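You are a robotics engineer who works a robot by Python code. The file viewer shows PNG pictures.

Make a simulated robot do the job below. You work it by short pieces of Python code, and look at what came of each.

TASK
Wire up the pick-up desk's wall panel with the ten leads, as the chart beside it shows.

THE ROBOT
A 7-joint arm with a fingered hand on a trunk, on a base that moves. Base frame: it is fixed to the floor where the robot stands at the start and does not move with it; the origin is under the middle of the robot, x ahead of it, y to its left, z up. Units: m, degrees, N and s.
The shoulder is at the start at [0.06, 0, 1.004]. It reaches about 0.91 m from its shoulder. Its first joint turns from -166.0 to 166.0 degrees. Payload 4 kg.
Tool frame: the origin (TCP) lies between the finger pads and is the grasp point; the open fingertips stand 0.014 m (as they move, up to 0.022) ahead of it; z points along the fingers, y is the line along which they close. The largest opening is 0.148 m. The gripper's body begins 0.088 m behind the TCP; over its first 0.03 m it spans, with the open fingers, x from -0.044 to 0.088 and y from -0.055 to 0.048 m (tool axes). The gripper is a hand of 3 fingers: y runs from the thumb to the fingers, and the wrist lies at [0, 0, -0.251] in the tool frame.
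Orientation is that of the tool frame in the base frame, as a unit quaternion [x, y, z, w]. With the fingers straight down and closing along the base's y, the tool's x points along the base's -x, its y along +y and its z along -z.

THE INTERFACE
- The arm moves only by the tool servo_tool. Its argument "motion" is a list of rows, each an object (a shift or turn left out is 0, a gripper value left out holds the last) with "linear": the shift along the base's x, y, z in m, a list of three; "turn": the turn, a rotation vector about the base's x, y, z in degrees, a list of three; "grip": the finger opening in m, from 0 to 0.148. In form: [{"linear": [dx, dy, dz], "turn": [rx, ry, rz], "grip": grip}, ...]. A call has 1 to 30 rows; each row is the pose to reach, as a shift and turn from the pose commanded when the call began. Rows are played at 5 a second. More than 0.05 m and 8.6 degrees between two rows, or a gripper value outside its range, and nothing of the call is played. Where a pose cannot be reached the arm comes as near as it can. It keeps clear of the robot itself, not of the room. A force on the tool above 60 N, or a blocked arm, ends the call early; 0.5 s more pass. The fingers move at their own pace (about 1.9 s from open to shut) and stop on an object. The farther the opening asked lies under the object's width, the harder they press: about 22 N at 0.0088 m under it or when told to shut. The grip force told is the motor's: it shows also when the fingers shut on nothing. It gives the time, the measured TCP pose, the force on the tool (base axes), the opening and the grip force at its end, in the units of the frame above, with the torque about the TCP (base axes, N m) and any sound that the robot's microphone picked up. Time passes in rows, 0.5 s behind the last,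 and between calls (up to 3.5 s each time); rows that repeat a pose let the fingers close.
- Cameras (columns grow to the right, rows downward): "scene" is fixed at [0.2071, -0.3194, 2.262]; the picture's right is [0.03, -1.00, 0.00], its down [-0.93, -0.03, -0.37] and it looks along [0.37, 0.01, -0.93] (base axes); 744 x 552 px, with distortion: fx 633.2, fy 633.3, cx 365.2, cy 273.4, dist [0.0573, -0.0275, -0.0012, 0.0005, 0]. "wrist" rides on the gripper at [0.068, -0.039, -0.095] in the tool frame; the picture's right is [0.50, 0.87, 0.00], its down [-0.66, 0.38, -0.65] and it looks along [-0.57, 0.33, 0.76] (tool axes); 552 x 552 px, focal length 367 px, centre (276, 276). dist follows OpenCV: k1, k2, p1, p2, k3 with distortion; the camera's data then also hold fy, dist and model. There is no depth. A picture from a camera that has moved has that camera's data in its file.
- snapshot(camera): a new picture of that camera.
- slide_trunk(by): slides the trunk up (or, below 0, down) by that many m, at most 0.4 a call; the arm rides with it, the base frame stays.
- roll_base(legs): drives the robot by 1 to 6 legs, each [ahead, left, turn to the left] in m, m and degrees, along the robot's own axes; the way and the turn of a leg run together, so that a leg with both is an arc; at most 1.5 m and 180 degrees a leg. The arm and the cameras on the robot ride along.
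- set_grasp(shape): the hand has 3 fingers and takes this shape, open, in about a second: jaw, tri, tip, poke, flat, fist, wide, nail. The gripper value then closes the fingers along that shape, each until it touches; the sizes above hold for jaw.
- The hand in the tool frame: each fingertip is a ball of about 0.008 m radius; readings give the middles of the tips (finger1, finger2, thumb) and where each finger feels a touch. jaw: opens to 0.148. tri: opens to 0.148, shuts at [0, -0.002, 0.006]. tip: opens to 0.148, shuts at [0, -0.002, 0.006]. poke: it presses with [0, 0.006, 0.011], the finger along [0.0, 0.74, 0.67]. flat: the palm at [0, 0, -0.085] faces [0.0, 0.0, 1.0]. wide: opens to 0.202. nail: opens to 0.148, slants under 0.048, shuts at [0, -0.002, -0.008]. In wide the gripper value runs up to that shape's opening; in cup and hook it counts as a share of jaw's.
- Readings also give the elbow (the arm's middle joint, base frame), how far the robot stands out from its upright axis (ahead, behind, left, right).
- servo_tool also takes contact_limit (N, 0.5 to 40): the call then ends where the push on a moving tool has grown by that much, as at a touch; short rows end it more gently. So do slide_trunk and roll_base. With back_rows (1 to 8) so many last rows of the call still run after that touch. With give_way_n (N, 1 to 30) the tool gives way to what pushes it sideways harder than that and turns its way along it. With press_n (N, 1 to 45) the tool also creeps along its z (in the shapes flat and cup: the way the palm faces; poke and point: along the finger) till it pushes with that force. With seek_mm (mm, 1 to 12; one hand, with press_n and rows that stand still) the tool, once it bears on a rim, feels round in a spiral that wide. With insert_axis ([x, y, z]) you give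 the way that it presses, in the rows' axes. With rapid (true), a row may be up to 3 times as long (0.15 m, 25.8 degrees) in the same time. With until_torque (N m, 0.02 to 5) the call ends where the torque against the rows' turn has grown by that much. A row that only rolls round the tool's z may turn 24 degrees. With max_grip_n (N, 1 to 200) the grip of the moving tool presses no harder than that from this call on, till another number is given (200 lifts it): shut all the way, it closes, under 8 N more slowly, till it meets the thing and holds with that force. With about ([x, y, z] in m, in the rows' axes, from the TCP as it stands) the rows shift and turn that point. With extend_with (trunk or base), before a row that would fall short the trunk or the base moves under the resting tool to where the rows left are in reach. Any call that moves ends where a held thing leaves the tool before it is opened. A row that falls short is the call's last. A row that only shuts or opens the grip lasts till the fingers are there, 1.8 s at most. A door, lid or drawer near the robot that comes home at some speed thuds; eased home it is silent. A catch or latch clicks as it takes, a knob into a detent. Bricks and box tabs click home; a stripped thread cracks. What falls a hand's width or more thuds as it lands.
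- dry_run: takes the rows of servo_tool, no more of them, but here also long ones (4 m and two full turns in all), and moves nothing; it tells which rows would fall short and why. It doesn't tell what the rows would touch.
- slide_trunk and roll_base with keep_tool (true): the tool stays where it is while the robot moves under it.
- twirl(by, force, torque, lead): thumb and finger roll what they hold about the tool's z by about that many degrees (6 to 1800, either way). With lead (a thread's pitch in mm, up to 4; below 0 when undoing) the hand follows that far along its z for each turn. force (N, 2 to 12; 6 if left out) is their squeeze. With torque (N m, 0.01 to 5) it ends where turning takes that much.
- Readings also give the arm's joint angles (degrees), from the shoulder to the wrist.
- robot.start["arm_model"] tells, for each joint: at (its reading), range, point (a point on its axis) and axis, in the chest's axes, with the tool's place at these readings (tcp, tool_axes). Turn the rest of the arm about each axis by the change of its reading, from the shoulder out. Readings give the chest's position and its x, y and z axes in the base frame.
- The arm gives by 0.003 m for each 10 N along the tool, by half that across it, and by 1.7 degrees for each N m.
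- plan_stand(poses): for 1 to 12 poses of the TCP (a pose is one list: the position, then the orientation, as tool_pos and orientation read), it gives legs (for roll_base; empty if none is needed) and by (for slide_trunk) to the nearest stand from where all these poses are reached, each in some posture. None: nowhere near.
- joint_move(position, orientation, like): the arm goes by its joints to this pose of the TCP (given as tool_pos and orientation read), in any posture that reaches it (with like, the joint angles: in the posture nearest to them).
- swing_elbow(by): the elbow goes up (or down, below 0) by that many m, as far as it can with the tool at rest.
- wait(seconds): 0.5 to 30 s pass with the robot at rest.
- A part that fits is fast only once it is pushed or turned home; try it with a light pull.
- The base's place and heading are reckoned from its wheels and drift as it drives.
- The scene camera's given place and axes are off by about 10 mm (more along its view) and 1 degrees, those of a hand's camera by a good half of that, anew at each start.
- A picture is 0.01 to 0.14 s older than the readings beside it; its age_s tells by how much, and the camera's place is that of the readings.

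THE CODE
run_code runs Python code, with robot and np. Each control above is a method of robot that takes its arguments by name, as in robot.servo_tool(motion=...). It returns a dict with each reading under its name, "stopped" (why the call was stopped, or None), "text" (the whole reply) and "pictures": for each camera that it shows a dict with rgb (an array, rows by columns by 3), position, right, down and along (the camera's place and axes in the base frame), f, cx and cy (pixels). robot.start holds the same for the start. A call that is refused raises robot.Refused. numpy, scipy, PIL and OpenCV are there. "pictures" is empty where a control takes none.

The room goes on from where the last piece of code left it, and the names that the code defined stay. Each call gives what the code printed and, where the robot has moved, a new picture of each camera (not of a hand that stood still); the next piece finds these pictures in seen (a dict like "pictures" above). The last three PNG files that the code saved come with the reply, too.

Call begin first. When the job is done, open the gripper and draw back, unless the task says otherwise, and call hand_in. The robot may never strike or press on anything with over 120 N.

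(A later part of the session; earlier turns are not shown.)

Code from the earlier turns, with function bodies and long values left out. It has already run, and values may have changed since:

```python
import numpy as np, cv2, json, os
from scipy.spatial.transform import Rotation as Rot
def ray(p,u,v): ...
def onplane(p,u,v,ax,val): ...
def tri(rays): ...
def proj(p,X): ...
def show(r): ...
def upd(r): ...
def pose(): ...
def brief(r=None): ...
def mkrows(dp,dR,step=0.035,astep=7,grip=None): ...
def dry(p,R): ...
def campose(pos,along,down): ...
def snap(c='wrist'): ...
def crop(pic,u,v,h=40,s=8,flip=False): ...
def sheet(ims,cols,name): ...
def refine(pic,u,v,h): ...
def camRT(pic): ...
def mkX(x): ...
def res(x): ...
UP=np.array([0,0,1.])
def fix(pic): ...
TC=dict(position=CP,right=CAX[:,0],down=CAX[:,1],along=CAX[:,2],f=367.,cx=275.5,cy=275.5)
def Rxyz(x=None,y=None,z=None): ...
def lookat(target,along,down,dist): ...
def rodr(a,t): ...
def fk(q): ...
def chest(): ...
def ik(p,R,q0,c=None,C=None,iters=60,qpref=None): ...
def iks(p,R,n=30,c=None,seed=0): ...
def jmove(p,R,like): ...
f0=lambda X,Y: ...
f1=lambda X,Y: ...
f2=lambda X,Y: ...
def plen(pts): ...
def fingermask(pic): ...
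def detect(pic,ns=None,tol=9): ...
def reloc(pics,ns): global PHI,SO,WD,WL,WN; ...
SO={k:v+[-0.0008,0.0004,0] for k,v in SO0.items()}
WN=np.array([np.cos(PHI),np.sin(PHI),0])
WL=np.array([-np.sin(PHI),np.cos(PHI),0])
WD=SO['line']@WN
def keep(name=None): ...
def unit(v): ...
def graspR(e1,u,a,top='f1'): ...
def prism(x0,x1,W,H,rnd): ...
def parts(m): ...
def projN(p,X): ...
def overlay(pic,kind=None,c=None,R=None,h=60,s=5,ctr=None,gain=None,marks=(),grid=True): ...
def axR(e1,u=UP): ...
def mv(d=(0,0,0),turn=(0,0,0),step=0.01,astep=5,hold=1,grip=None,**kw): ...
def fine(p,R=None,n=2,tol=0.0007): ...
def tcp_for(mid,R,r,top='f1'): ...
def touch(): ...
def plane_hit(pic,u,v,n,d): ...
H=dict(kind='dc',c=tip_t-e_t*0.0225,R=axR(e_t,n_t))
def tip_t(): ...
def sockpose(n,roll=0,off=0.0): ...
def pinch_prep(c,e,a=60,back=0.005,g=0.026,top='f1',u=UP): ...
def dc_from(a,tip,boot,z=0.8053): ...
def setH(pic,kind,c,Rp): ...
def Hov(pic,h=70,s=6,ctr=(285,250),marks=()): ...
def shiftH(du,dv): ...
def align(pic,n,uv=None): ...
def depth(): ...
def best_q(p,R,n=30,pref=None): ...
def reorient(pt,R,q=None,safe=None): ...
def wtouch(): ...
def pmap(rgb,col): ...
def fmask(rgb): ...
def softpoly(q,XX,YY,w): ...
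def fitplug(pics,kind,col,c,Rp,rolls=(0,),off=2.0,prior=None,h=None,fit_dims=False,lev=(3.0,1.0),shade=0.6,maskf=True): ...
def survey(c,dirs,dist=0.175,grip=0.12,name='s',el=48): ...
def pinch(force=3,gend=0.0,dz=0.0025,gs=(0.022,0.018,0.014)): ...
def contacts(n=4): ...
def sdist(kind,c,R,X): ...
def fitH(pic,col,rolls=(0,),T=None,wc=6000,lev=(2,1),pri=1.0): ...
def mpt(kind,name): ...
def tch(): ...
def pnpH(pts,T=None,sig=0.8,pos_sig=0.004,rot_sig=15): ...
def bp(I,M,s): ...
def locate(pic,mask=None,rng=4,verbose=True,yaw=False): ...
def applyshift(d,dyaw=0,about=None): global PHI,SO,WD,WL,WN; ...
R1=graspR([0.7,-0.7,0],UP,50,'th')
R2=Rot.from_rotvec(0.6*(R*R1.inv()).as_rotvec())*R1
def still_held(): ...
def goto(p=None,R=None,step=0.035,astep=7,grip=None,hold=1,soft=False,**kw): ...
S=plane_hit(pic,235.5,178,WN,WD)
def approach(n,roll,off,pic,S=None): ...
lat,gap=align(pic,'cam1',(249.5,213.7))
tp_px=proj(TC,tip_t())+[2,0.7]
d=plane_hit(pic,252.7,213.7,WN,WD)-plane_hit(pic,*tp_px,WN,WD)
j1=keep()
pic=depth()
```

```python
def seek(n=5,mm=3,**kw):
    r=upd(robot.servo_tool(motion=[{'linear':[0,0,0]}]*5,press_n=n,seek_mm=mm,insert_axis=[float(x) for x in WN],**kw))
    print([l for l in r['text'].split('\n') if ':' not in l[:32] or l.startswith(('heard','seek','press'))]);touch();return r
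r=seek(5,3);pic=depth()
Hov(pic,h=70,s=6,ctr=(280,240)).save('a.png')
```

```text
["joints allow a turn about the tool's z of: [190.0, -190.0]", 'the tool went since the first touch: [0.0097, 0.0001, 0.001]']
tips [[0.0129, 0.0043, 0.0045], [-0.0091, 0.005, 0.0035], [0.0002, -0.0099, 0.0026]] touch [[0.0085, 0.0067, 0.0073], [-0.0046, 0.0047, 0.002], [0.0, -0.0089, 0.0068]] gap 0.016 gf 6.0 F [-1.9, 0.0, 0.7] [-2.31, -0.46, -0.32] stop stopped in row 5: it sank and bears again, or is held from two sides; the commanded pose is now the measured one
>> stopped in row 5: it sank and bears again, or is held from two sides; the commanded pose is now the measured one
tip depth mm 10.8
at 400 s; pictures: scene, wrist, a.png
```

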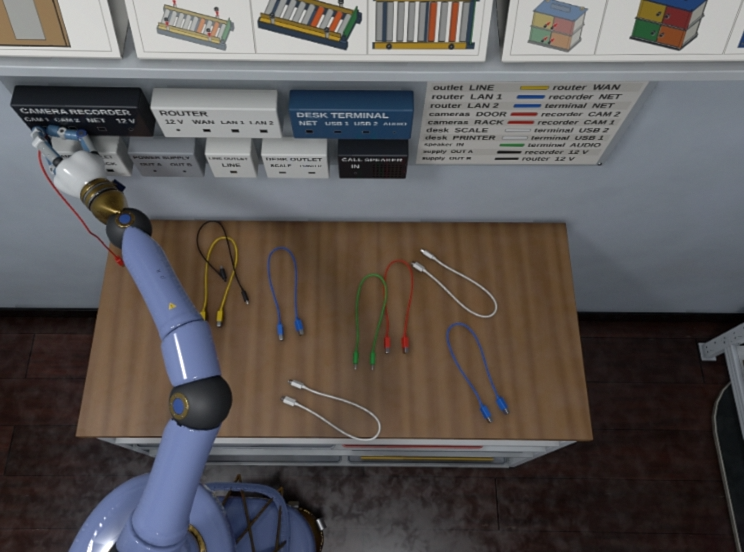

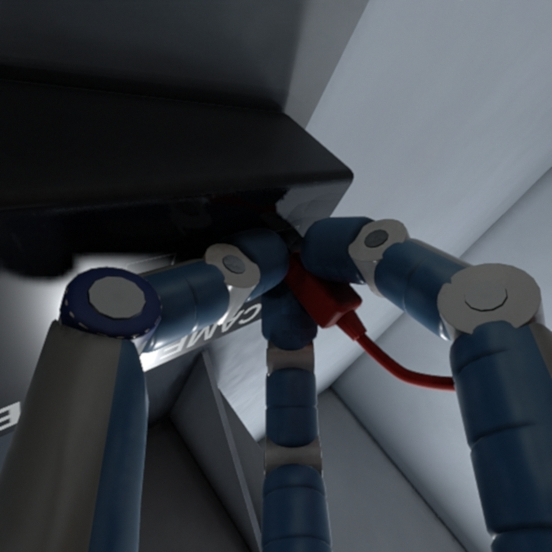

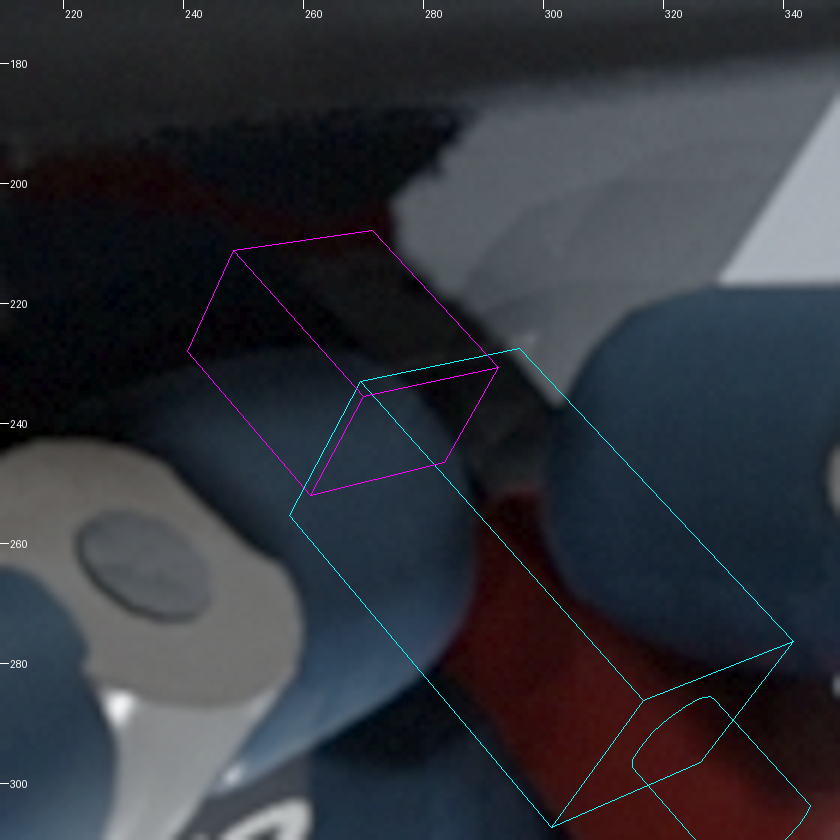

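```python
j0=pic
mv(-WN*0.004,step=0.001,hold=2);touch();j1=keep()
mv(-WN*0.012,step=0.003,hold=2);touch();j2=keep()
sheet([overlay(i,h=75,s=4,ctr=(300,265),gain=0.5) for i in (j0,j1,j2)],3,'a.png')
```

```text
tips [[0.0129, 0.0043, 0.0045], [-0.0095, 0.0047, 0.0029], [0.0002, -0.0108, 0.0032]] touch [[0.0074, 0.0048, 0.0042], [-0.0051, 0.0041, 0.0043], None] gap 0.0163 gf 5.3 F [-0.6, -0.6, 0.1] [-0.36, 0.04, 0.17] stop stopped in row 6: the held thing left the tool; the commanded pose is now the measured one
tips [[0.0119, 0.0035, 0.004], [-0.0101, 0.0037, 0.0034], [0.0003, -0.0102, 0.0029]] touch [[0.0067, 0.0053, 0.0043], [-0.0062, 0.0038, 0.0053], [0.0, -0.0029, 0.007]] gap 0.0146 gf 5.8 F [0.6, -1.1, 0.7] [-0.08, -0.08, 0.23] stop None
at 404 s; pictures: scene, wrist, a.png
```

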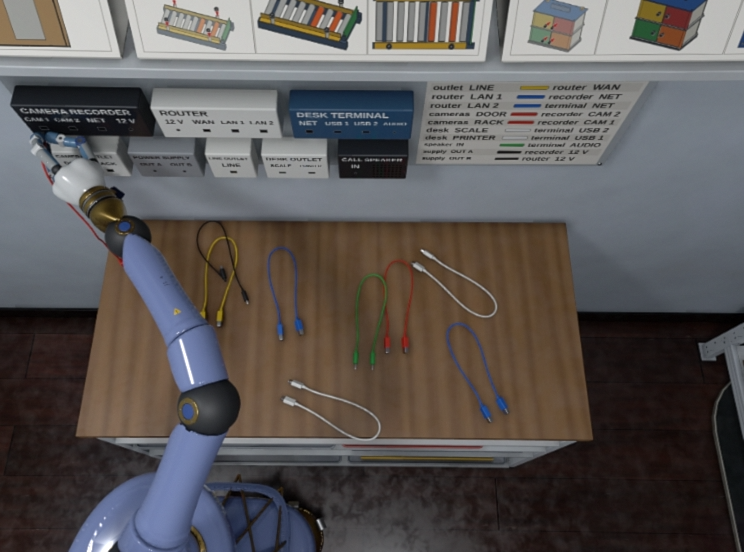

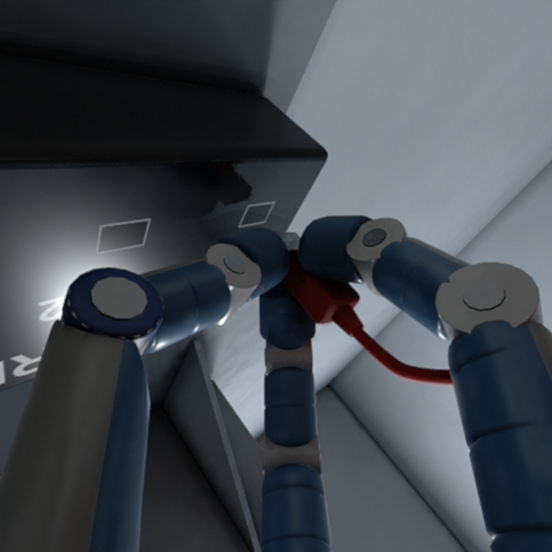

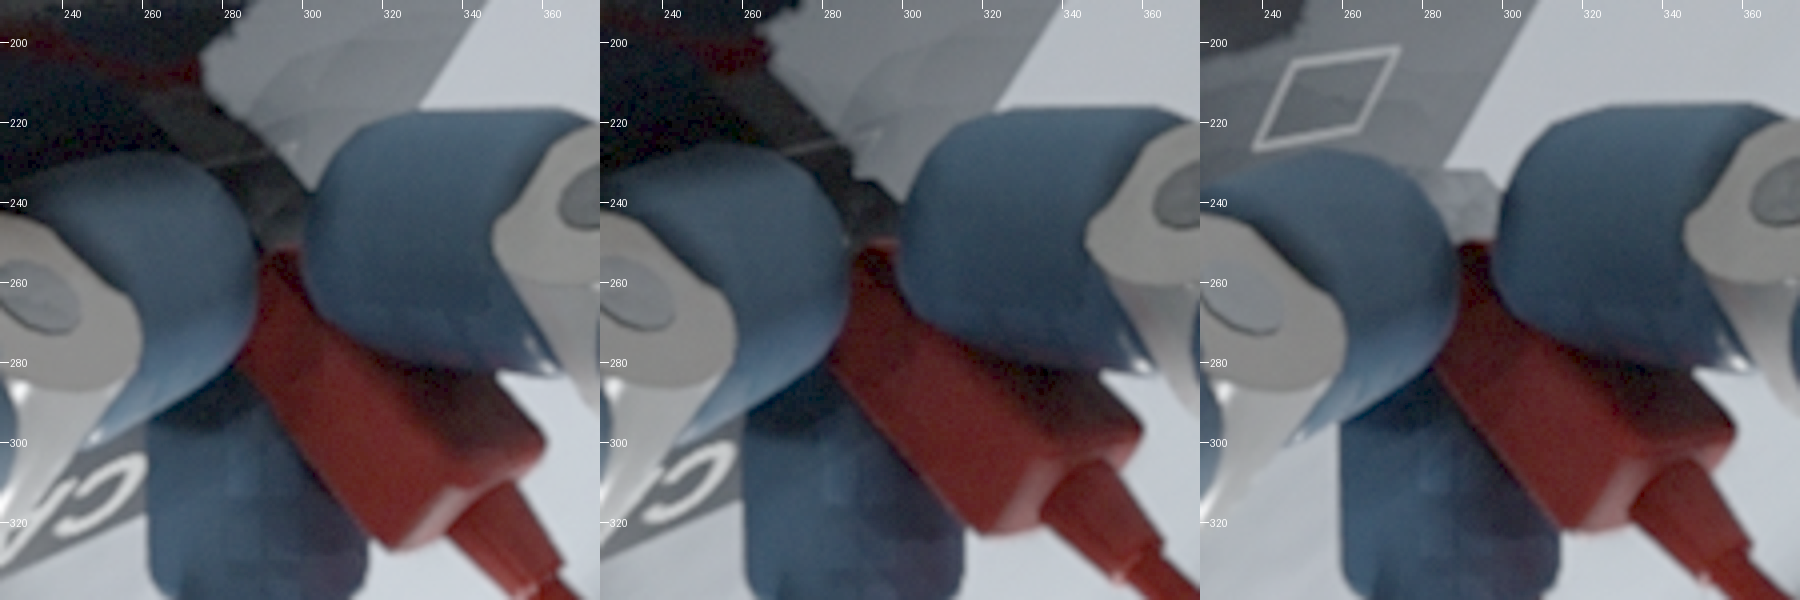

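```python
goto([0.72,0.22,1.12],R2,step=0.03,hold=0,max_grip_n=4);touch()
goto([0.60,0.14,0.93],R1,step=0.03,hold=0);touch()
R3=graspR([0.35,-0.94,0],UP,48,'th')
goto([0.53,0.10,0.83],R3,step=0.025);touch();brief()
r=mv([0,0,-0.02],step=0.002,contact_limit=1.5);touch()
```

```text
tips [[0.0115, 0.0057, 0.005], [-0.0107, 0.0052, 0.0037], [0.0002, -0.0098, 0.0039]] touch [[0.0067, 0.0053, 0.0029], [-0.005, 0.0045, 0.0051], None] gap 0.0118 gf 4.0 F [-0.2, 0.6, -0.2] None stop None
tips [[0.0115, 0.0057, 0.005], [-0.0112, 0.0052, 0.0049], [0.0002, -0.0098, 0.0039]] touch [[0.0071, 0.0051, 0.0042], [-0.0052, 0.0052, 0.0042], None] gap 0.0118 gf 4.5 F [-0.5, -0.2, -1.6] None stop None
tips [[0.0115, 0.0057, 0.005], [-0.0112, 0.0052, 0.0049], [0.0002, -0.0098, 0.0039]] touch [[0.0072, 0.0051, 0.0047], [-0.0049, 0.0043, 0.0052], None] gap 0.0119 gf 4.3 F [0.2, -0.2, 0.2] None stop None
stop None pos [0.5315, 0.1002, 0.8298] q [-0.161, 0.9, -0.398, 0.074] F [0.2, -0.2, 0.2] gap 0.0119 gf 4.3 J [-29.4, 42.6, 0.5, 115.6, -63.9, 55.0, -26.0]
tips [[0.011, 0.005, 0.005], [-0.0105, 0.0036, 0.0056], [-0.0005, -0.0098, 0.0044]] touch [[0.0066, 0.0053, 0.005], [-0.0051, 0.0041, 0.005], [-0.0001, -0.0041, 0.0096]] gap 0.0115 gf 4.1 F [0.2, 0.6, 2.3] None stop stopped in row 8: the force on the tool changed by as much as was asked; the commanded pose now lies on the row's line, as far along as the tool got
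at 413 s; pictures: scene, wrist
```

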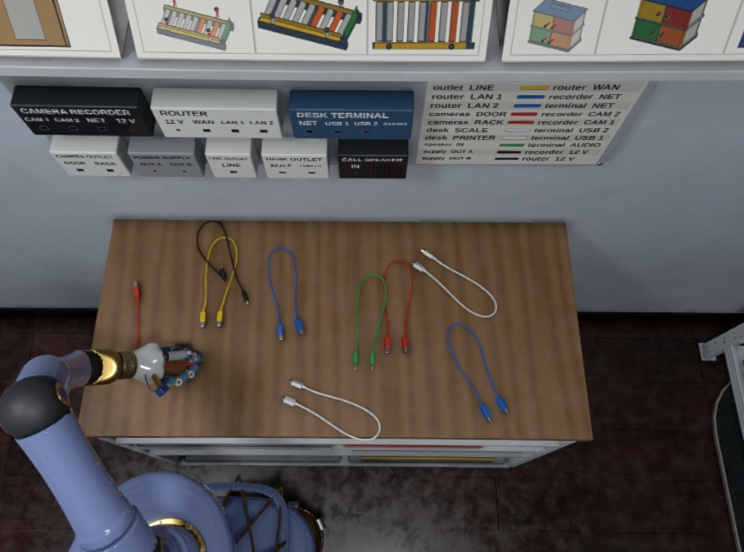

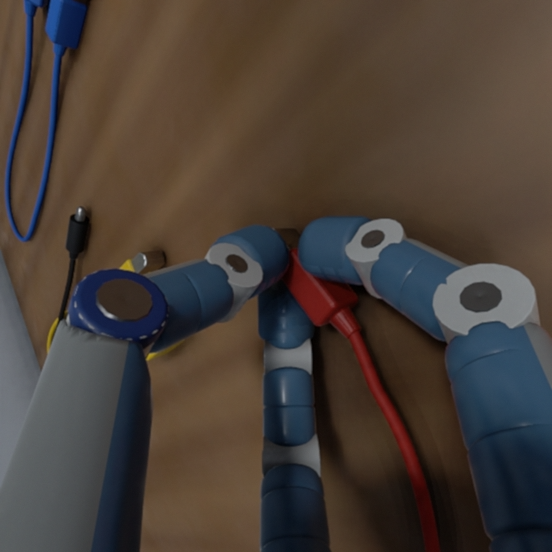

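```python
pic=keep();c=pic['tp']+pic['tR'].apply(H['c'])-pic['tR'].apply(H['R'].apply([0.011,0,0]));c[2]=0.807;e=unit(pic['tR'].apply(H['R'].apply([1,0,0]))*[1,1,0])
mv([0,0,0.002],grip=0.032,hold=2,max_grip_n=200);mv([0,0,0.012]);j1=keep()
mv([0,0,0.02]);R=graspR(e,UP,30,'th');goto(c+R.apply([0,0,-0.025])+[0,0,0.02],R,grip=0.08,hold=4);j2=keep()
R=graspR(Rot.from_rotvec([0,0,-0.9]).apply(e),UP,25,'th');goto(c+R.apply([0,0,-0.025])+[0,0,0.02],R,hold=2);j3=keep()
c,Rp=fitplug([j1,j2,j3],'rj','red',c,axR(e),rolls=(0,45,90),lev=(4,1.5))
sheet([overlay(p_,'rj',c,Rp) for p_ in (j1,j2,j3)],3,'a.png')
```

```text
fit c [0.5304 0.1092 0.8118] e [-0.2673 -0.9634 -0.0197] roll 90.2 off [ 0.7 -1.8  0.2  0.7  0.9  1.7] costs [(461, 90), (463, 91), (502, -9)]
at 419 s; pictures: scene, wrist, a.png
```

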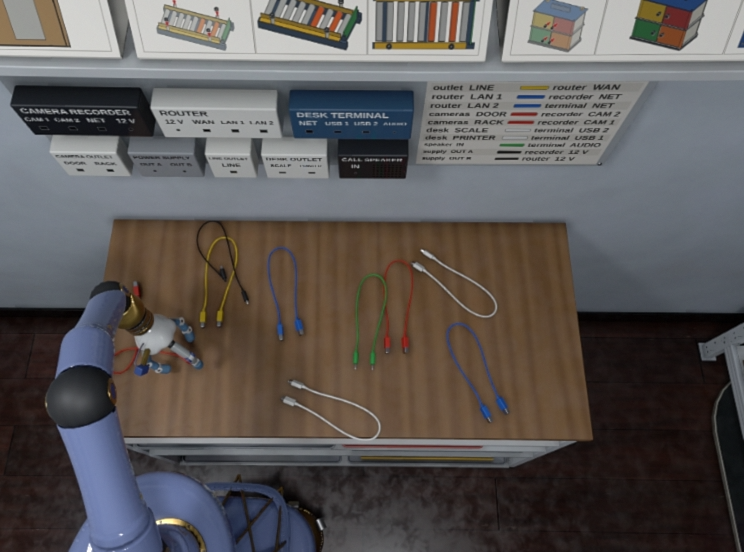

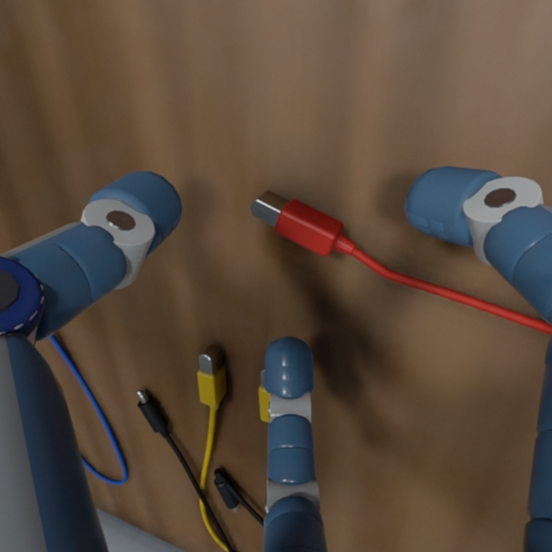

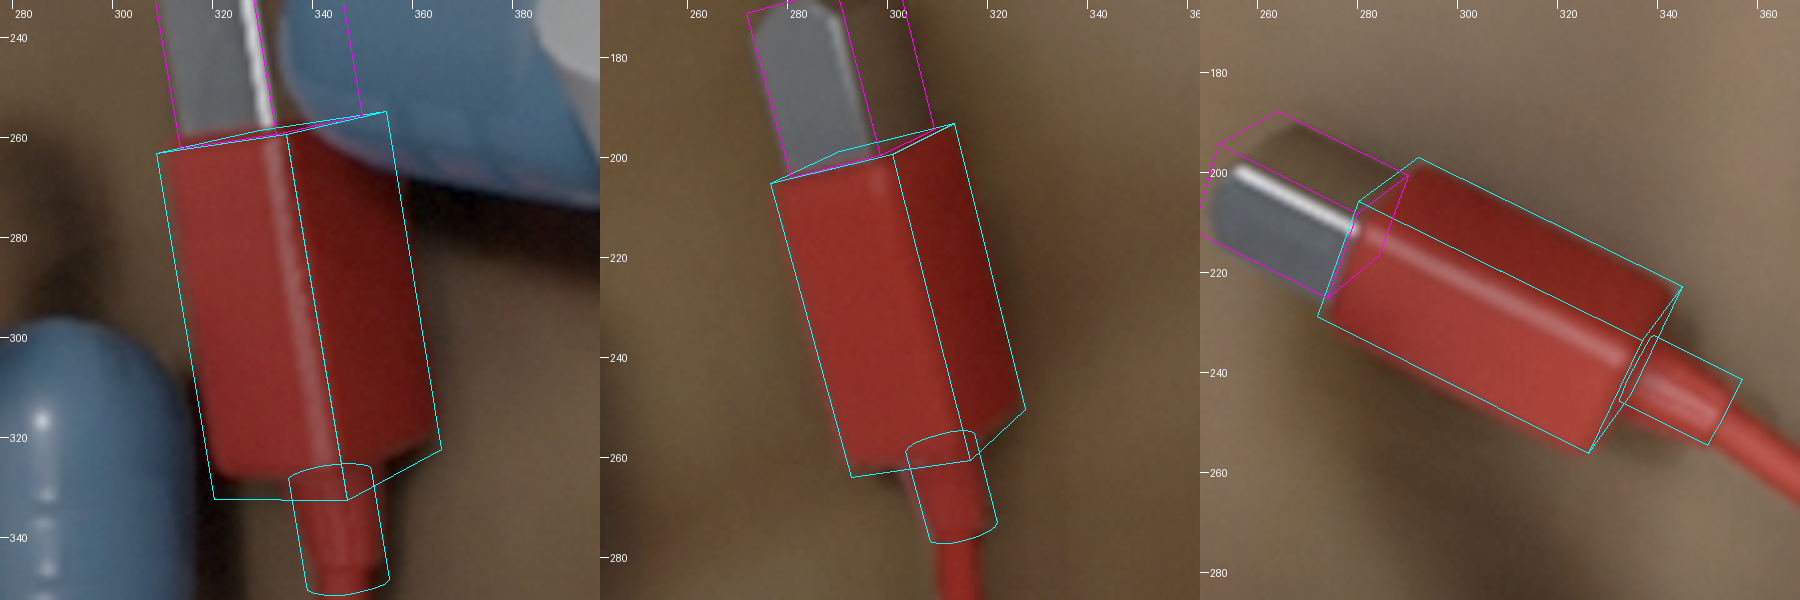

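```python
mv([0,0,0.04])
pics=survey(c,[(5,45),(-80,50),(-175,45)],dist=0.17)
c,Rp=fitplug(pics,'rj','red',c,Rp,lev=(2,1))
sheet([overlay(p_,'rj',c,Rp,h=100,s=3) for p_ in pics],3,'a.png');brief()
```

```text
fit c [0.5326 0.1096 0.8055] e [-0.2901 -0.957  -0.0039] roll 81.3 off [ 0.2  2.8  0.4  1.4 -0.5  1.2] costs [(697, 81)]
stop None pos [0.5675, 0.1056, 0.8479] q [0.977, -0.211, -0.034, 0.009] F [-0.6, -0.2, 0.0] gap 0.1192 gf 0.1 J [-26.3, 39.5, -29.5, 101.9, 24.4, 49.2, 99.7]
at 430 s; pictures: scene, wrist, a.png
```

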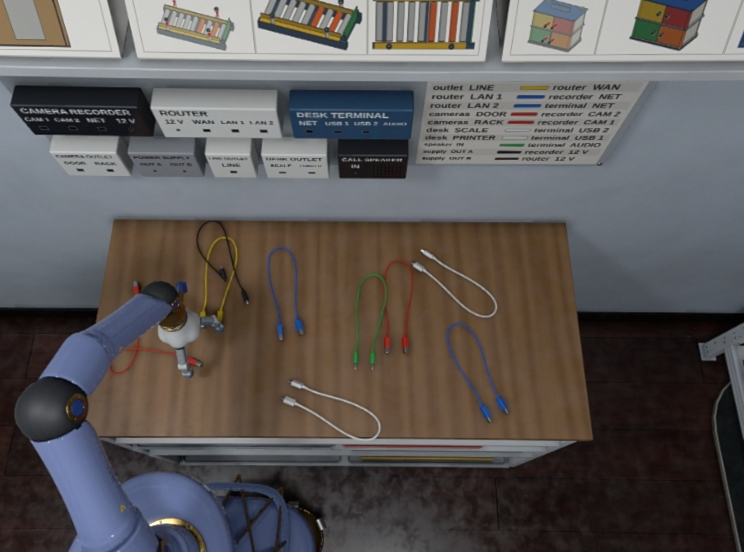

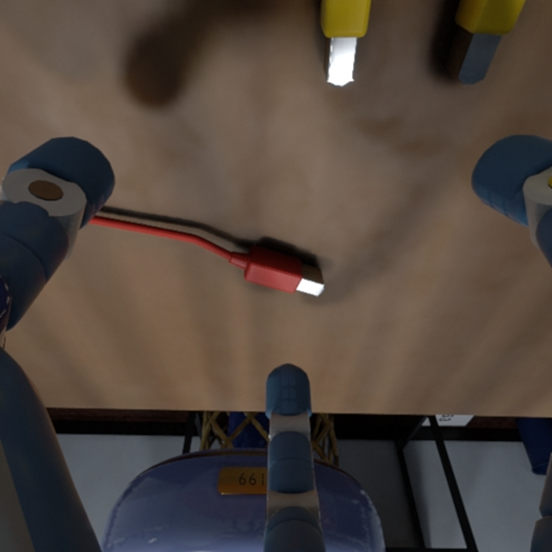

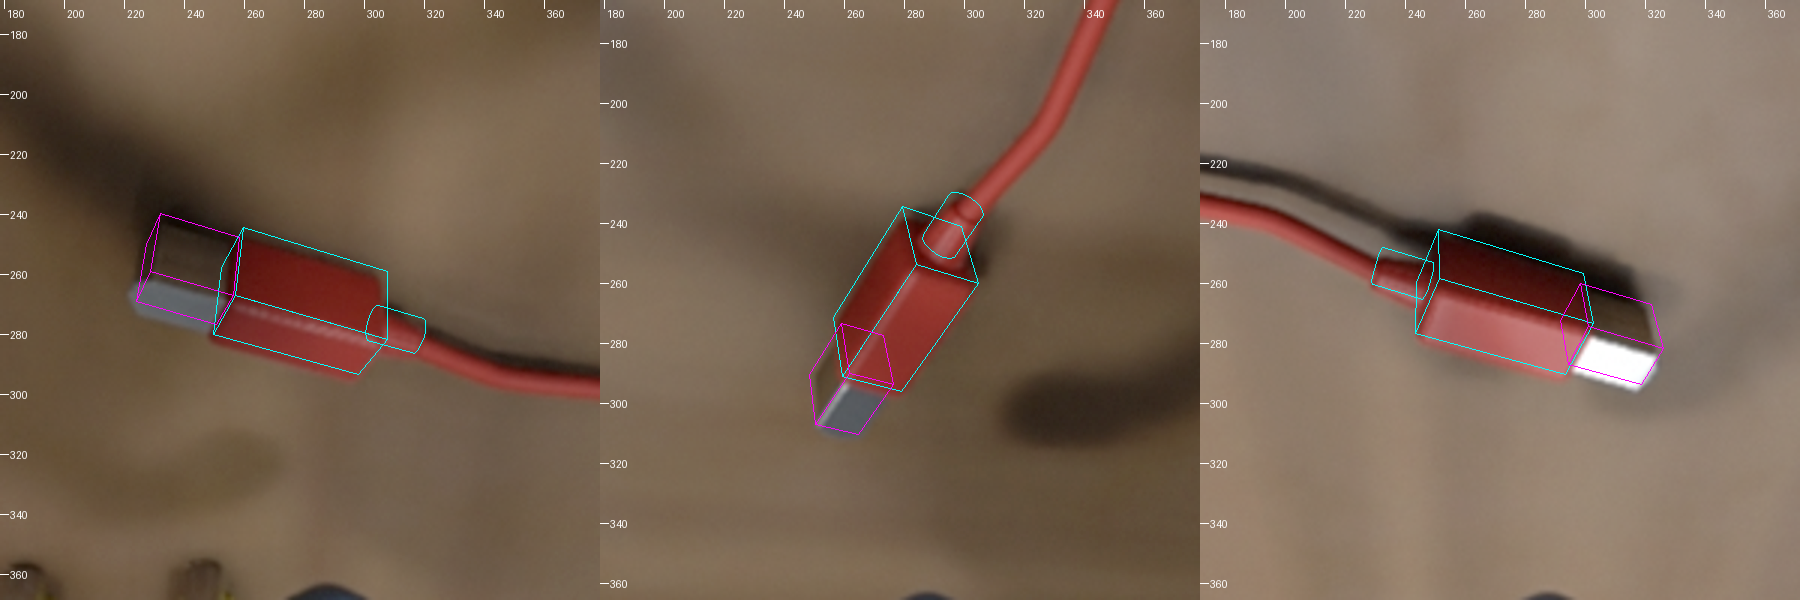

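```python
c[2]=0.8072;e=unit(Rp.apply([1,0,0])*[1,1,0])
R=graspR(e,UP,52,'th');p=c+R.apply([0,0,-0.01])+[0,0,0.06]
reorient(p,R,[-28,41,10,110,-46,74,-21])
goto(p+[0,0,0.03],R,grip=0.03)
pg,R=pinch_prep(c,e,a=52,back=0.006,g=0.028,top='th')
i1,i2=pinch(6,0.009,dz=0.003,gs=(0.024,0.02,0.016,0.012));wtouch()
mv([0,0,0.01],step=0.004);touch();ims=[keep()]
for f in (12,30):
    upd(robot.servo_tool(motion=[{'grip':0.009}]*8,max_grip_n=f));touch();ims.append(keep())
upd(robot.wait(seconds=10));touch();ims.append(keep())
sheet([overlay(i,ctr=(295,260),h=60,s=4) for i in ims],4,'a.png')
```

```text
J [-19.5, 40.5, 4.0, 66.7, -41.7, 108.0, -49.7] None
tips [[0.0188, 0.0106, 0.0044], [-0.019, 0.0106, 0.0061], [0.0004, -0.0223, 0.0064]] touch [None, [-0.0217, 0.0157, 0.0108], None] gap 0.0278 gf 0.0 F [-0.9, 0.8, 2.3] None stop stopped in row 11: the force on the tool changed by as much as was asked; the commanded pose now lies on the row's line, as far along as the tool got
tips [[0.0131, 0.005, 0.0044], [-0.0126, 0.0047, 0.0037], [0.0003, -0.0122, 0.003]] touch [[0.0064, 0.0055, 0.0036], [-0.0061, 0.0051, 0.0036], None] gap 0.0196 gf 6.1 F [-1.2, 0.1, 0.8] [0.22, 0.14, 0.09] stop None
[0.5292 0.116  0.8106]
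[0.5411 0.1122 0.8109]
tips [[0.0131, 0.005, 0.0044], [-0.0126, 0.0047, 0.0037], [0.0003, -0.0122, 0.003]] touch [[0.0059, 0.0042, 0.0035], [-0.0057, 0.0056, 0.0028], None] gap 0.0196 gf 6.1 F [-0.3, -0.1, -1.3] None stop None
tips [[0.0125, 0.0047, 0.0032], [-0.011, 0.0042, 0.0028], [-0.0001, -0.0093, 0.0023]] touch [[0.0066, 0.0039, 0.0041], [-0.0063, 0.0045, 0.0025], [-0.0004, -0.0053, 0.0063]] gap 0.0183 gf 12.3 F [1.3, -0.1, -0.1] [0.0, 0.04, -0.24] stop None
tips [[0.011, 0.0038, 0.0032], [-0.0098, 0.004, 0.0031], [-0.0002, -0.0083, 0.0011]] touch [[0.0076, 0.0045, 0.0043], [-0.0055, 0.0036, 0.0027], [-0.0001, -0.0024, 0.0049]] gap 0.0181 gf 22.3 F [0.1, 0.0, -0.1] [0.18, -0.02, -0.07] stop None
tips [[0.011, 0.0038, 0.0032], [-0.0098, 0.004, 0.0031], [-0.0003, -0.0093, 0.0015]] touch [[0.0062, 0.0049, 0.0045], [-0.0061, 0.0035, 0.0034], [-0.0007, -0.0037, 0.005]] gap 0.017 gf 20.4 F [-0.4, -0.5, -0.1] [0.12, -0.03, -0.12] stop None
at 460 s; pictures: scene, wrist, a.png
```

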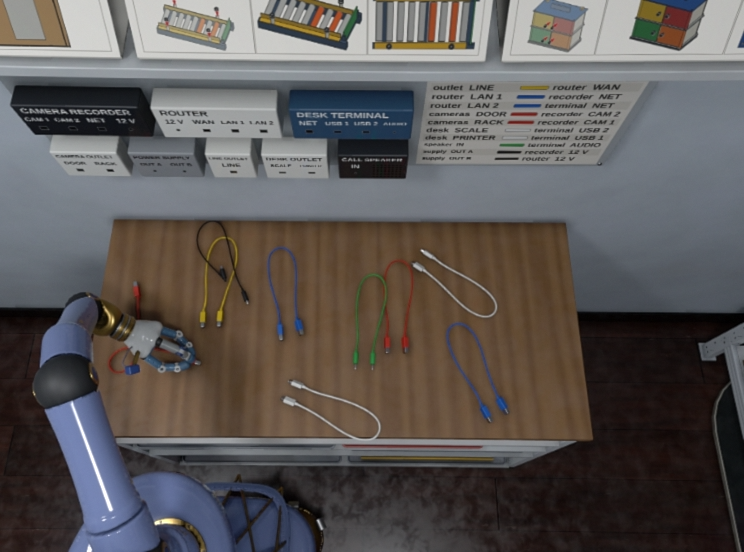

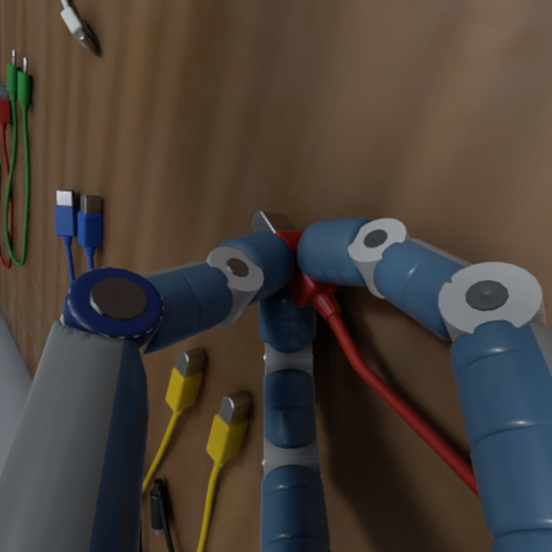

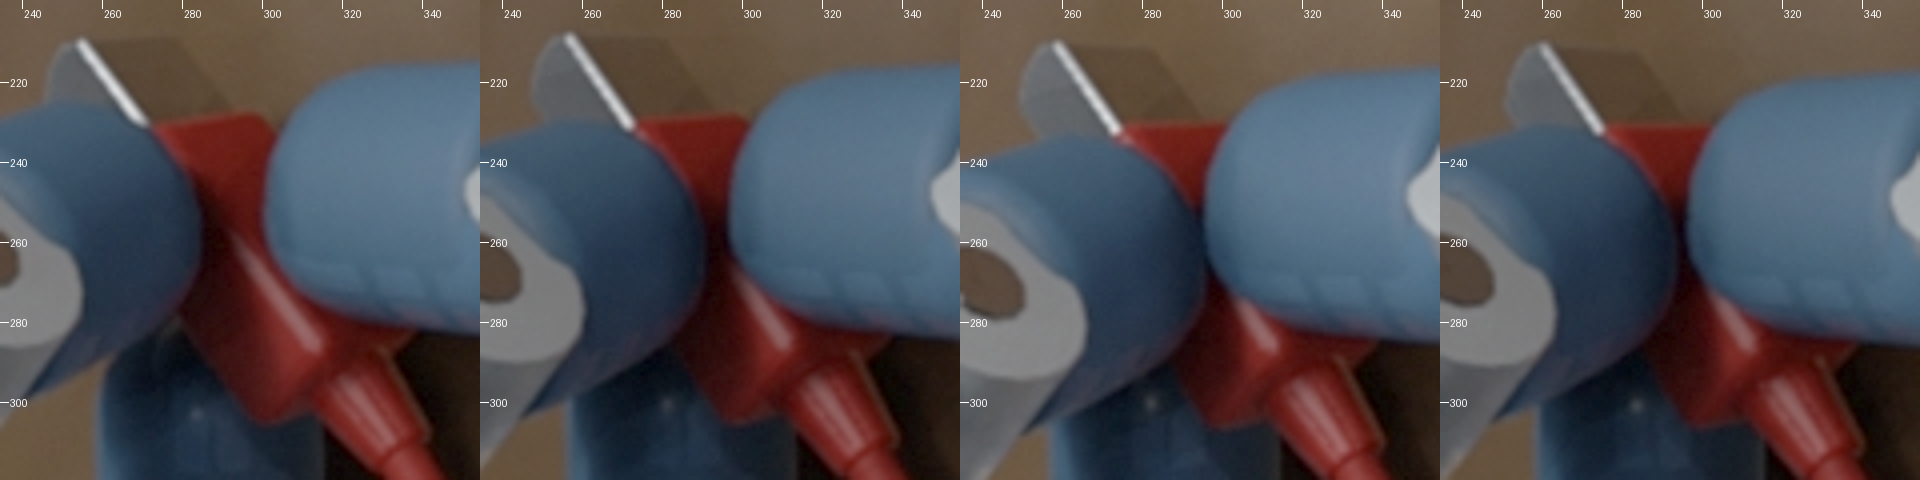

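```python
def avgtouch(n=3):
    T=[]
    for i in range(n):
        r=upd(robot.wait(seconds=0.5));T.append([x if x else [np.nan]*3 for x in (r.get('touch') or [None]*3)])
    import warnings
    with warnings.catch_warnings():
        warnings.simplefilter('ignore');M=np.nanmean(np.array(T,float),0)
    return [t for t in M if not np.isnan(t[0])]
setH(i2,'rj',c+[0,0,0.002],axR(e)*Rot.from_rotvec([np.radians(90),0,0]))
T=avgtouch(4);print(T)
pnpH({'r++':(312.5,286.3),'r+-':(299.5,307),'r-+':(339.5,285.3),'f++':(275.5,232.5),'n++':(260.3,210.8),'n-+':(284,212.5),'boot':(328.3,312.5)},T[:2])
im1=Hov(ims[-1],ctr=(295,260))
p,R=sockpose('cam1',180,0.025)
mv([0.02,0,0.04],step=0.015,hold=0)
goto([0.60,0.16,0.95],R1,step=0.025,hold=0);goto([0.70,0.22,1.08],R2,step=0.025,hold=0)
goto(p-WN*0.04,R,step=0.02,astep=6,hold=2);j1=keep();L=locate(j1,rng=4)
goto(p,R,step=0.02,hold=2);touch();brief();pic=keep();L=locate(pic)
sheet([im1,Hov(pic,ctr=(280,240))],2,'a.png')
```

```text
[array([0.006 , 0.005 , 0.0043]), array([-0.0057,  0.0043,  0.0027]), array([-0.0001, -0.0039,  0.0054])]
dx [-1.1 -0.2  0.9 -2.9 -0.6 -4.2] sd [0.3 0.3 0.6 1.6 0.7 0.7] res [ 0.2  0.9 -3.9 -1.1 -0.8 -3.1  0.1 -1.   0.5  1.1 -0.1  0.   3.7  2.4  1.3  1.1]
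c [0.0003 0.0032 0.0094] e [ 0.0174 -0.5578  0.8298] y [-0.0469 -0.8295 -0.5566] contacts [array([-5.1,  1.2,  5.9]), array([-6.2,  3.1, -5.7])]
locate n,t,z [-0.72 -0.07  1.23] ncc 0.94 px 7690
tips [[0.013, 0.0036, 0.006], [-0.0109, 0.004, 0.006], [-0.0002, -0.0084, 0.0038]] touch [[0.0067, 0.0038, 0.0069], [-0.0042, 0.0047, 0.006], None] gap 0.0085 gf 2.1 F [-0.4, -0.6, -0.7] [0.21, 0.08, -0.18] stop None
stop None pos [0.7866, 0.2972, 1.2805] q [-0.207, 0.661, 0.233, 0.682] F [-0.4, -0.6, -0.7] gap 0.0085 gf 2.1 J [39.5, 60.2, 93.9, 89.1, -145.1, 15.9, -4.5]
locate n,t,z [-1.23  1.08  0.06] ncc 0.88 px 4906
at 473 s; pictures: scene, wrist, a.png
```

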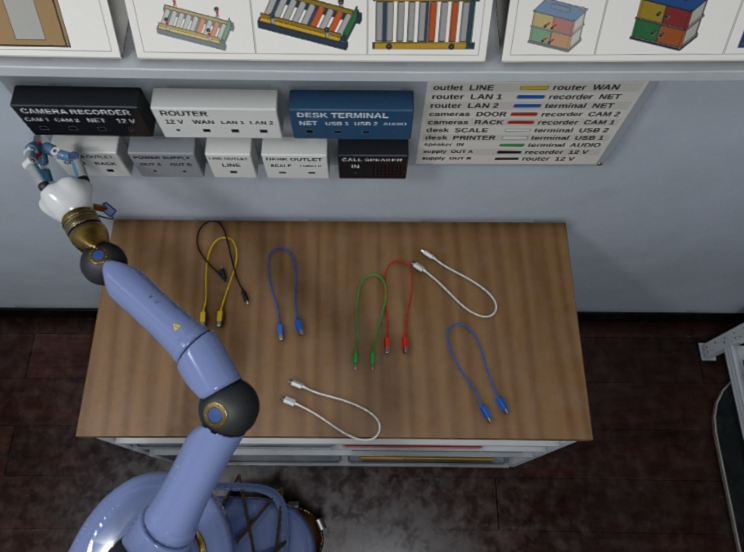

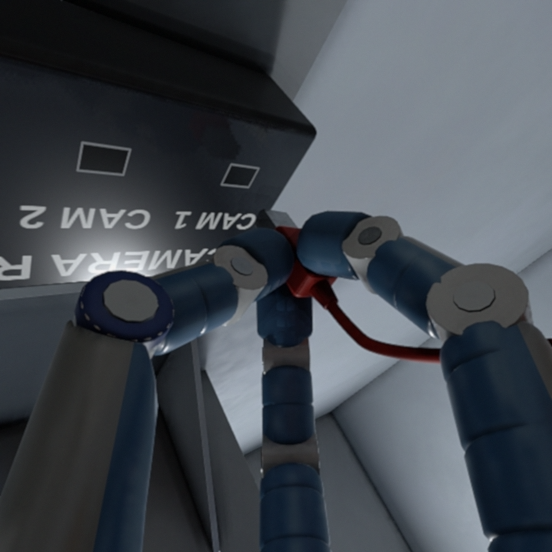

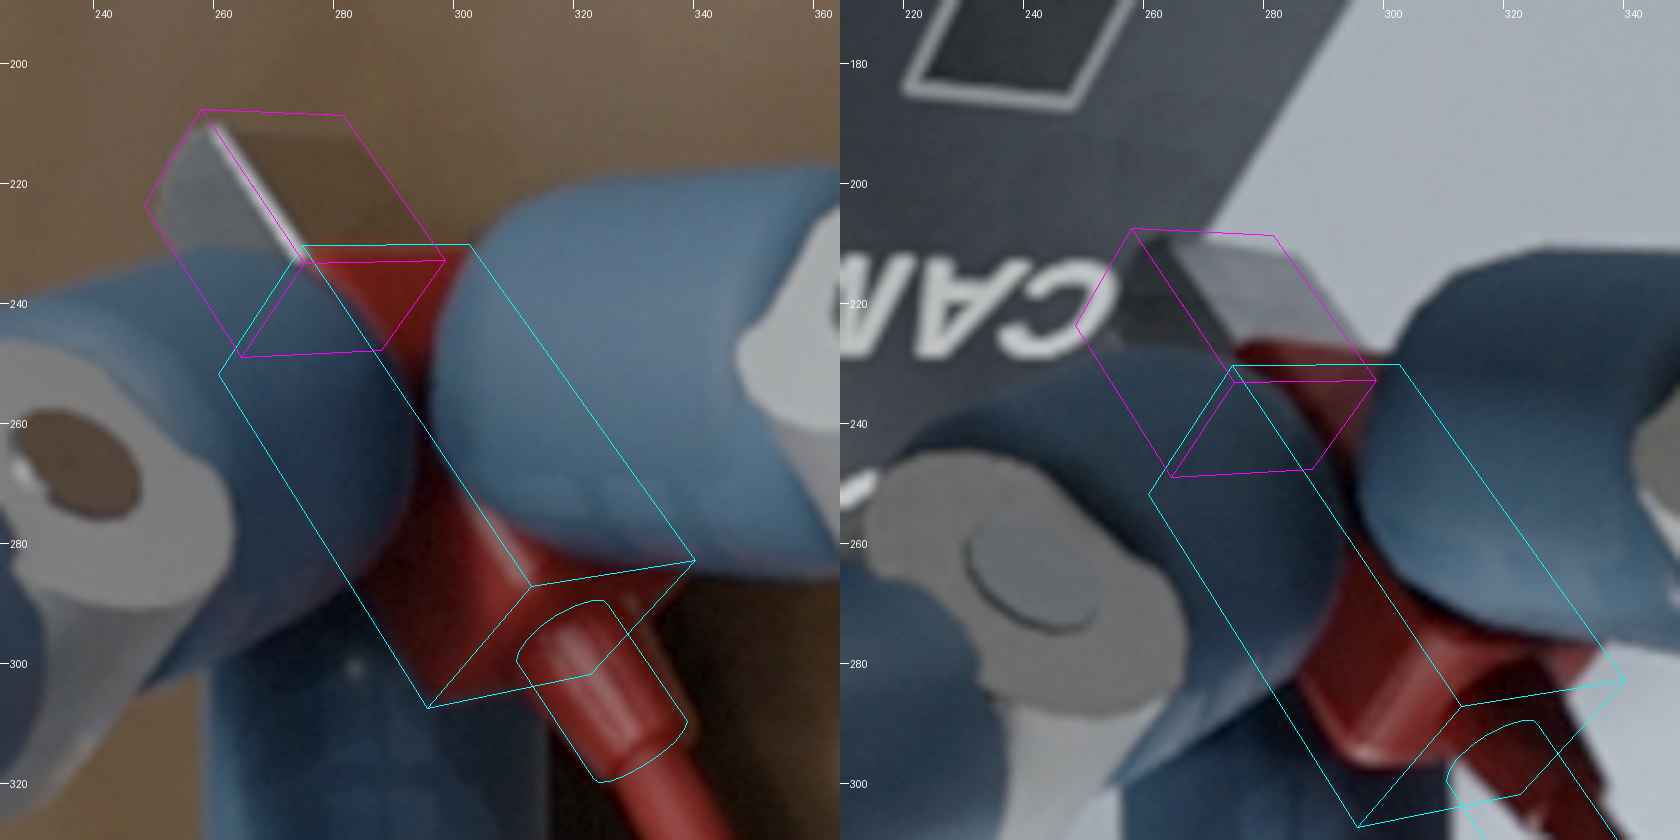

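```python
upd(robot.servo_tool(motion=[{'grip':0.003}]*6,max_grip_n=6));touch()
T=avgtouch(3);print(T);touch()
pic=keep();overlay(pic,ctr=(295,255),h=60,s=8,gain=0.55).save('a.png')
```

```text
tips [[0.0119, 0.0036, 0.0058], [-0.0109, 0.004, 0.006], [-0.0002, -0.0069, 0.0039]] touch [[0.0069, 0.0039, 0.0057], [-0.0054, 0.0038, 0.006], [0.0, -0.0015, 0.0077]] gap 0.0076 gf 6.3 F [0.0, 0.3, 0.3] [-0.08, 0.15, -0.06] stop None
[array([0.0071, 0.0042, 0.0057]), array([-0.0055,  0.0036,  0.006 ]), array([ 0.0004, -0.0017,  0.0065])]
tips [[0.0119, 0.0036, 0.0058], [-0.0109, 0.004, 0.006], [-0.0002, -0.0069, 0.0039]] touch [[0.0071, 0.0041, 0.0062], [-0.006, 0.0034, 0.0061], [0.0003, -0.0016, 0.0064]] gap 0.0076 gf 6.3 F [-0.2, 0.0, -1.2] [-0.23, -0.16, 0.02] stop None
at 479 s; pictures: scene, wrist, a.png
```

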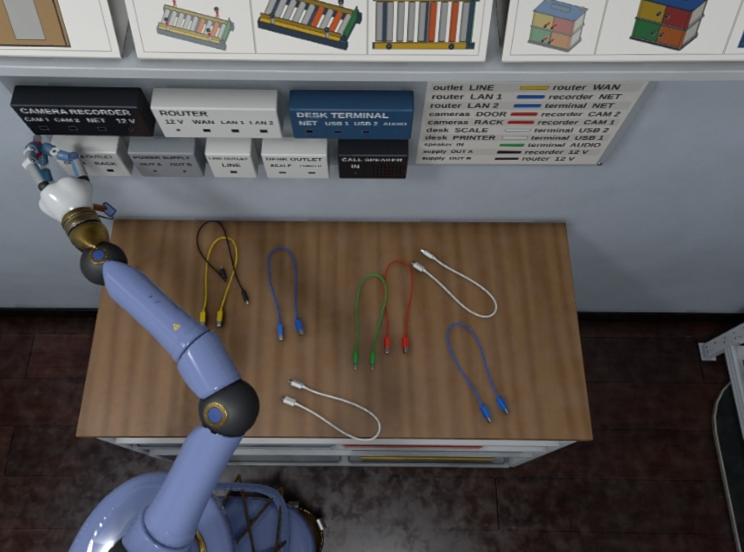

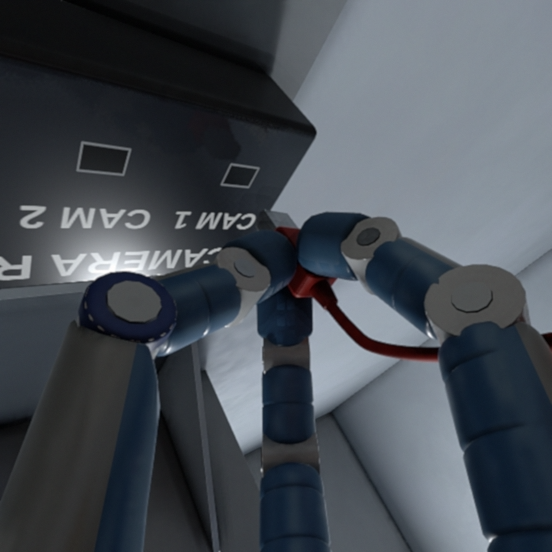

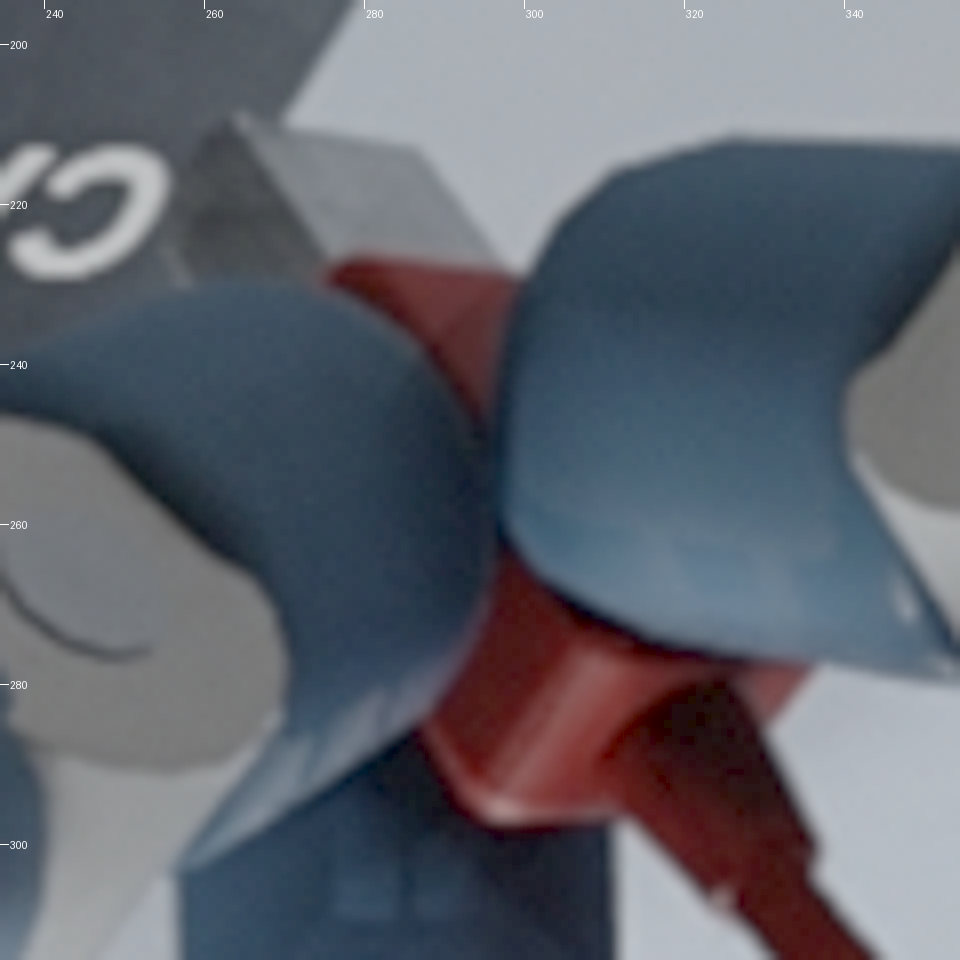

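```python
pnpH({'r++':(308.5,277),'r+-':(296.5,297),'r-+':(336.5,277),'f++':(277,227),'n++':(264,209),'n-+':(286.5,213),'boot':(330.5,304.5)},T)
im1=Hov(pic,ctr=(295,255))
L=locate(pic);print(proj(pic,SO['cam1']+L[0]))
S=SO['cam1']+L[0]
approach('cam1',180,0.008,pic,S);touch();pic=keep()
sheet([im1,Hov(pic,ctr=(280,240),marks=[S])],2,'a.png')
```

```text
dx [ 0.3  0.1  2.8  0.9  4.3 -5.6] sd [0.3 0.2 0.5 1.5 0.6 0.7] res [ 2.2 -0.8 -2.   0.7  1.9 -1.1 -0.6 -0.5 -0.7  0.8  0.5 -0.3 -1.3  1.3  2.2  2.2  0.8]
c [0.0006 0.0033 0.0121] e [-0.0536 -0.4706  0.8807] y [-0.0335 -0.8806 -0.4726] contacts [array([-6.5,  2. ,  6.3]), array([-5.3,  2.8, -6.3]), array([-2.6,  7.1, -0.1])]
locate n,t,z [-1.2   1.04  0.09] ncc 0.88 px 4912
[239.4004 175.4301]
move [11.7 -0.6  0.2] [-0.9  4.3 -5.6]
tips [[0.0119, 0.0036, 0.0058], [-0.0109, 0.004, 0.006], [-0.0002, -0.0069, 0.0039]] touch [[0.0072, 0.0042, 0.006], [-0.0054, 0.0035, 0.0059], [0.0, -0.001, 0.0071]] gap 0.0075 gf 5.8 F [0.0, 0.0, -0.9] [0.45, -0.45, -0.22] stop None
at 480 s; pictures: scene, wrist, a.png
```

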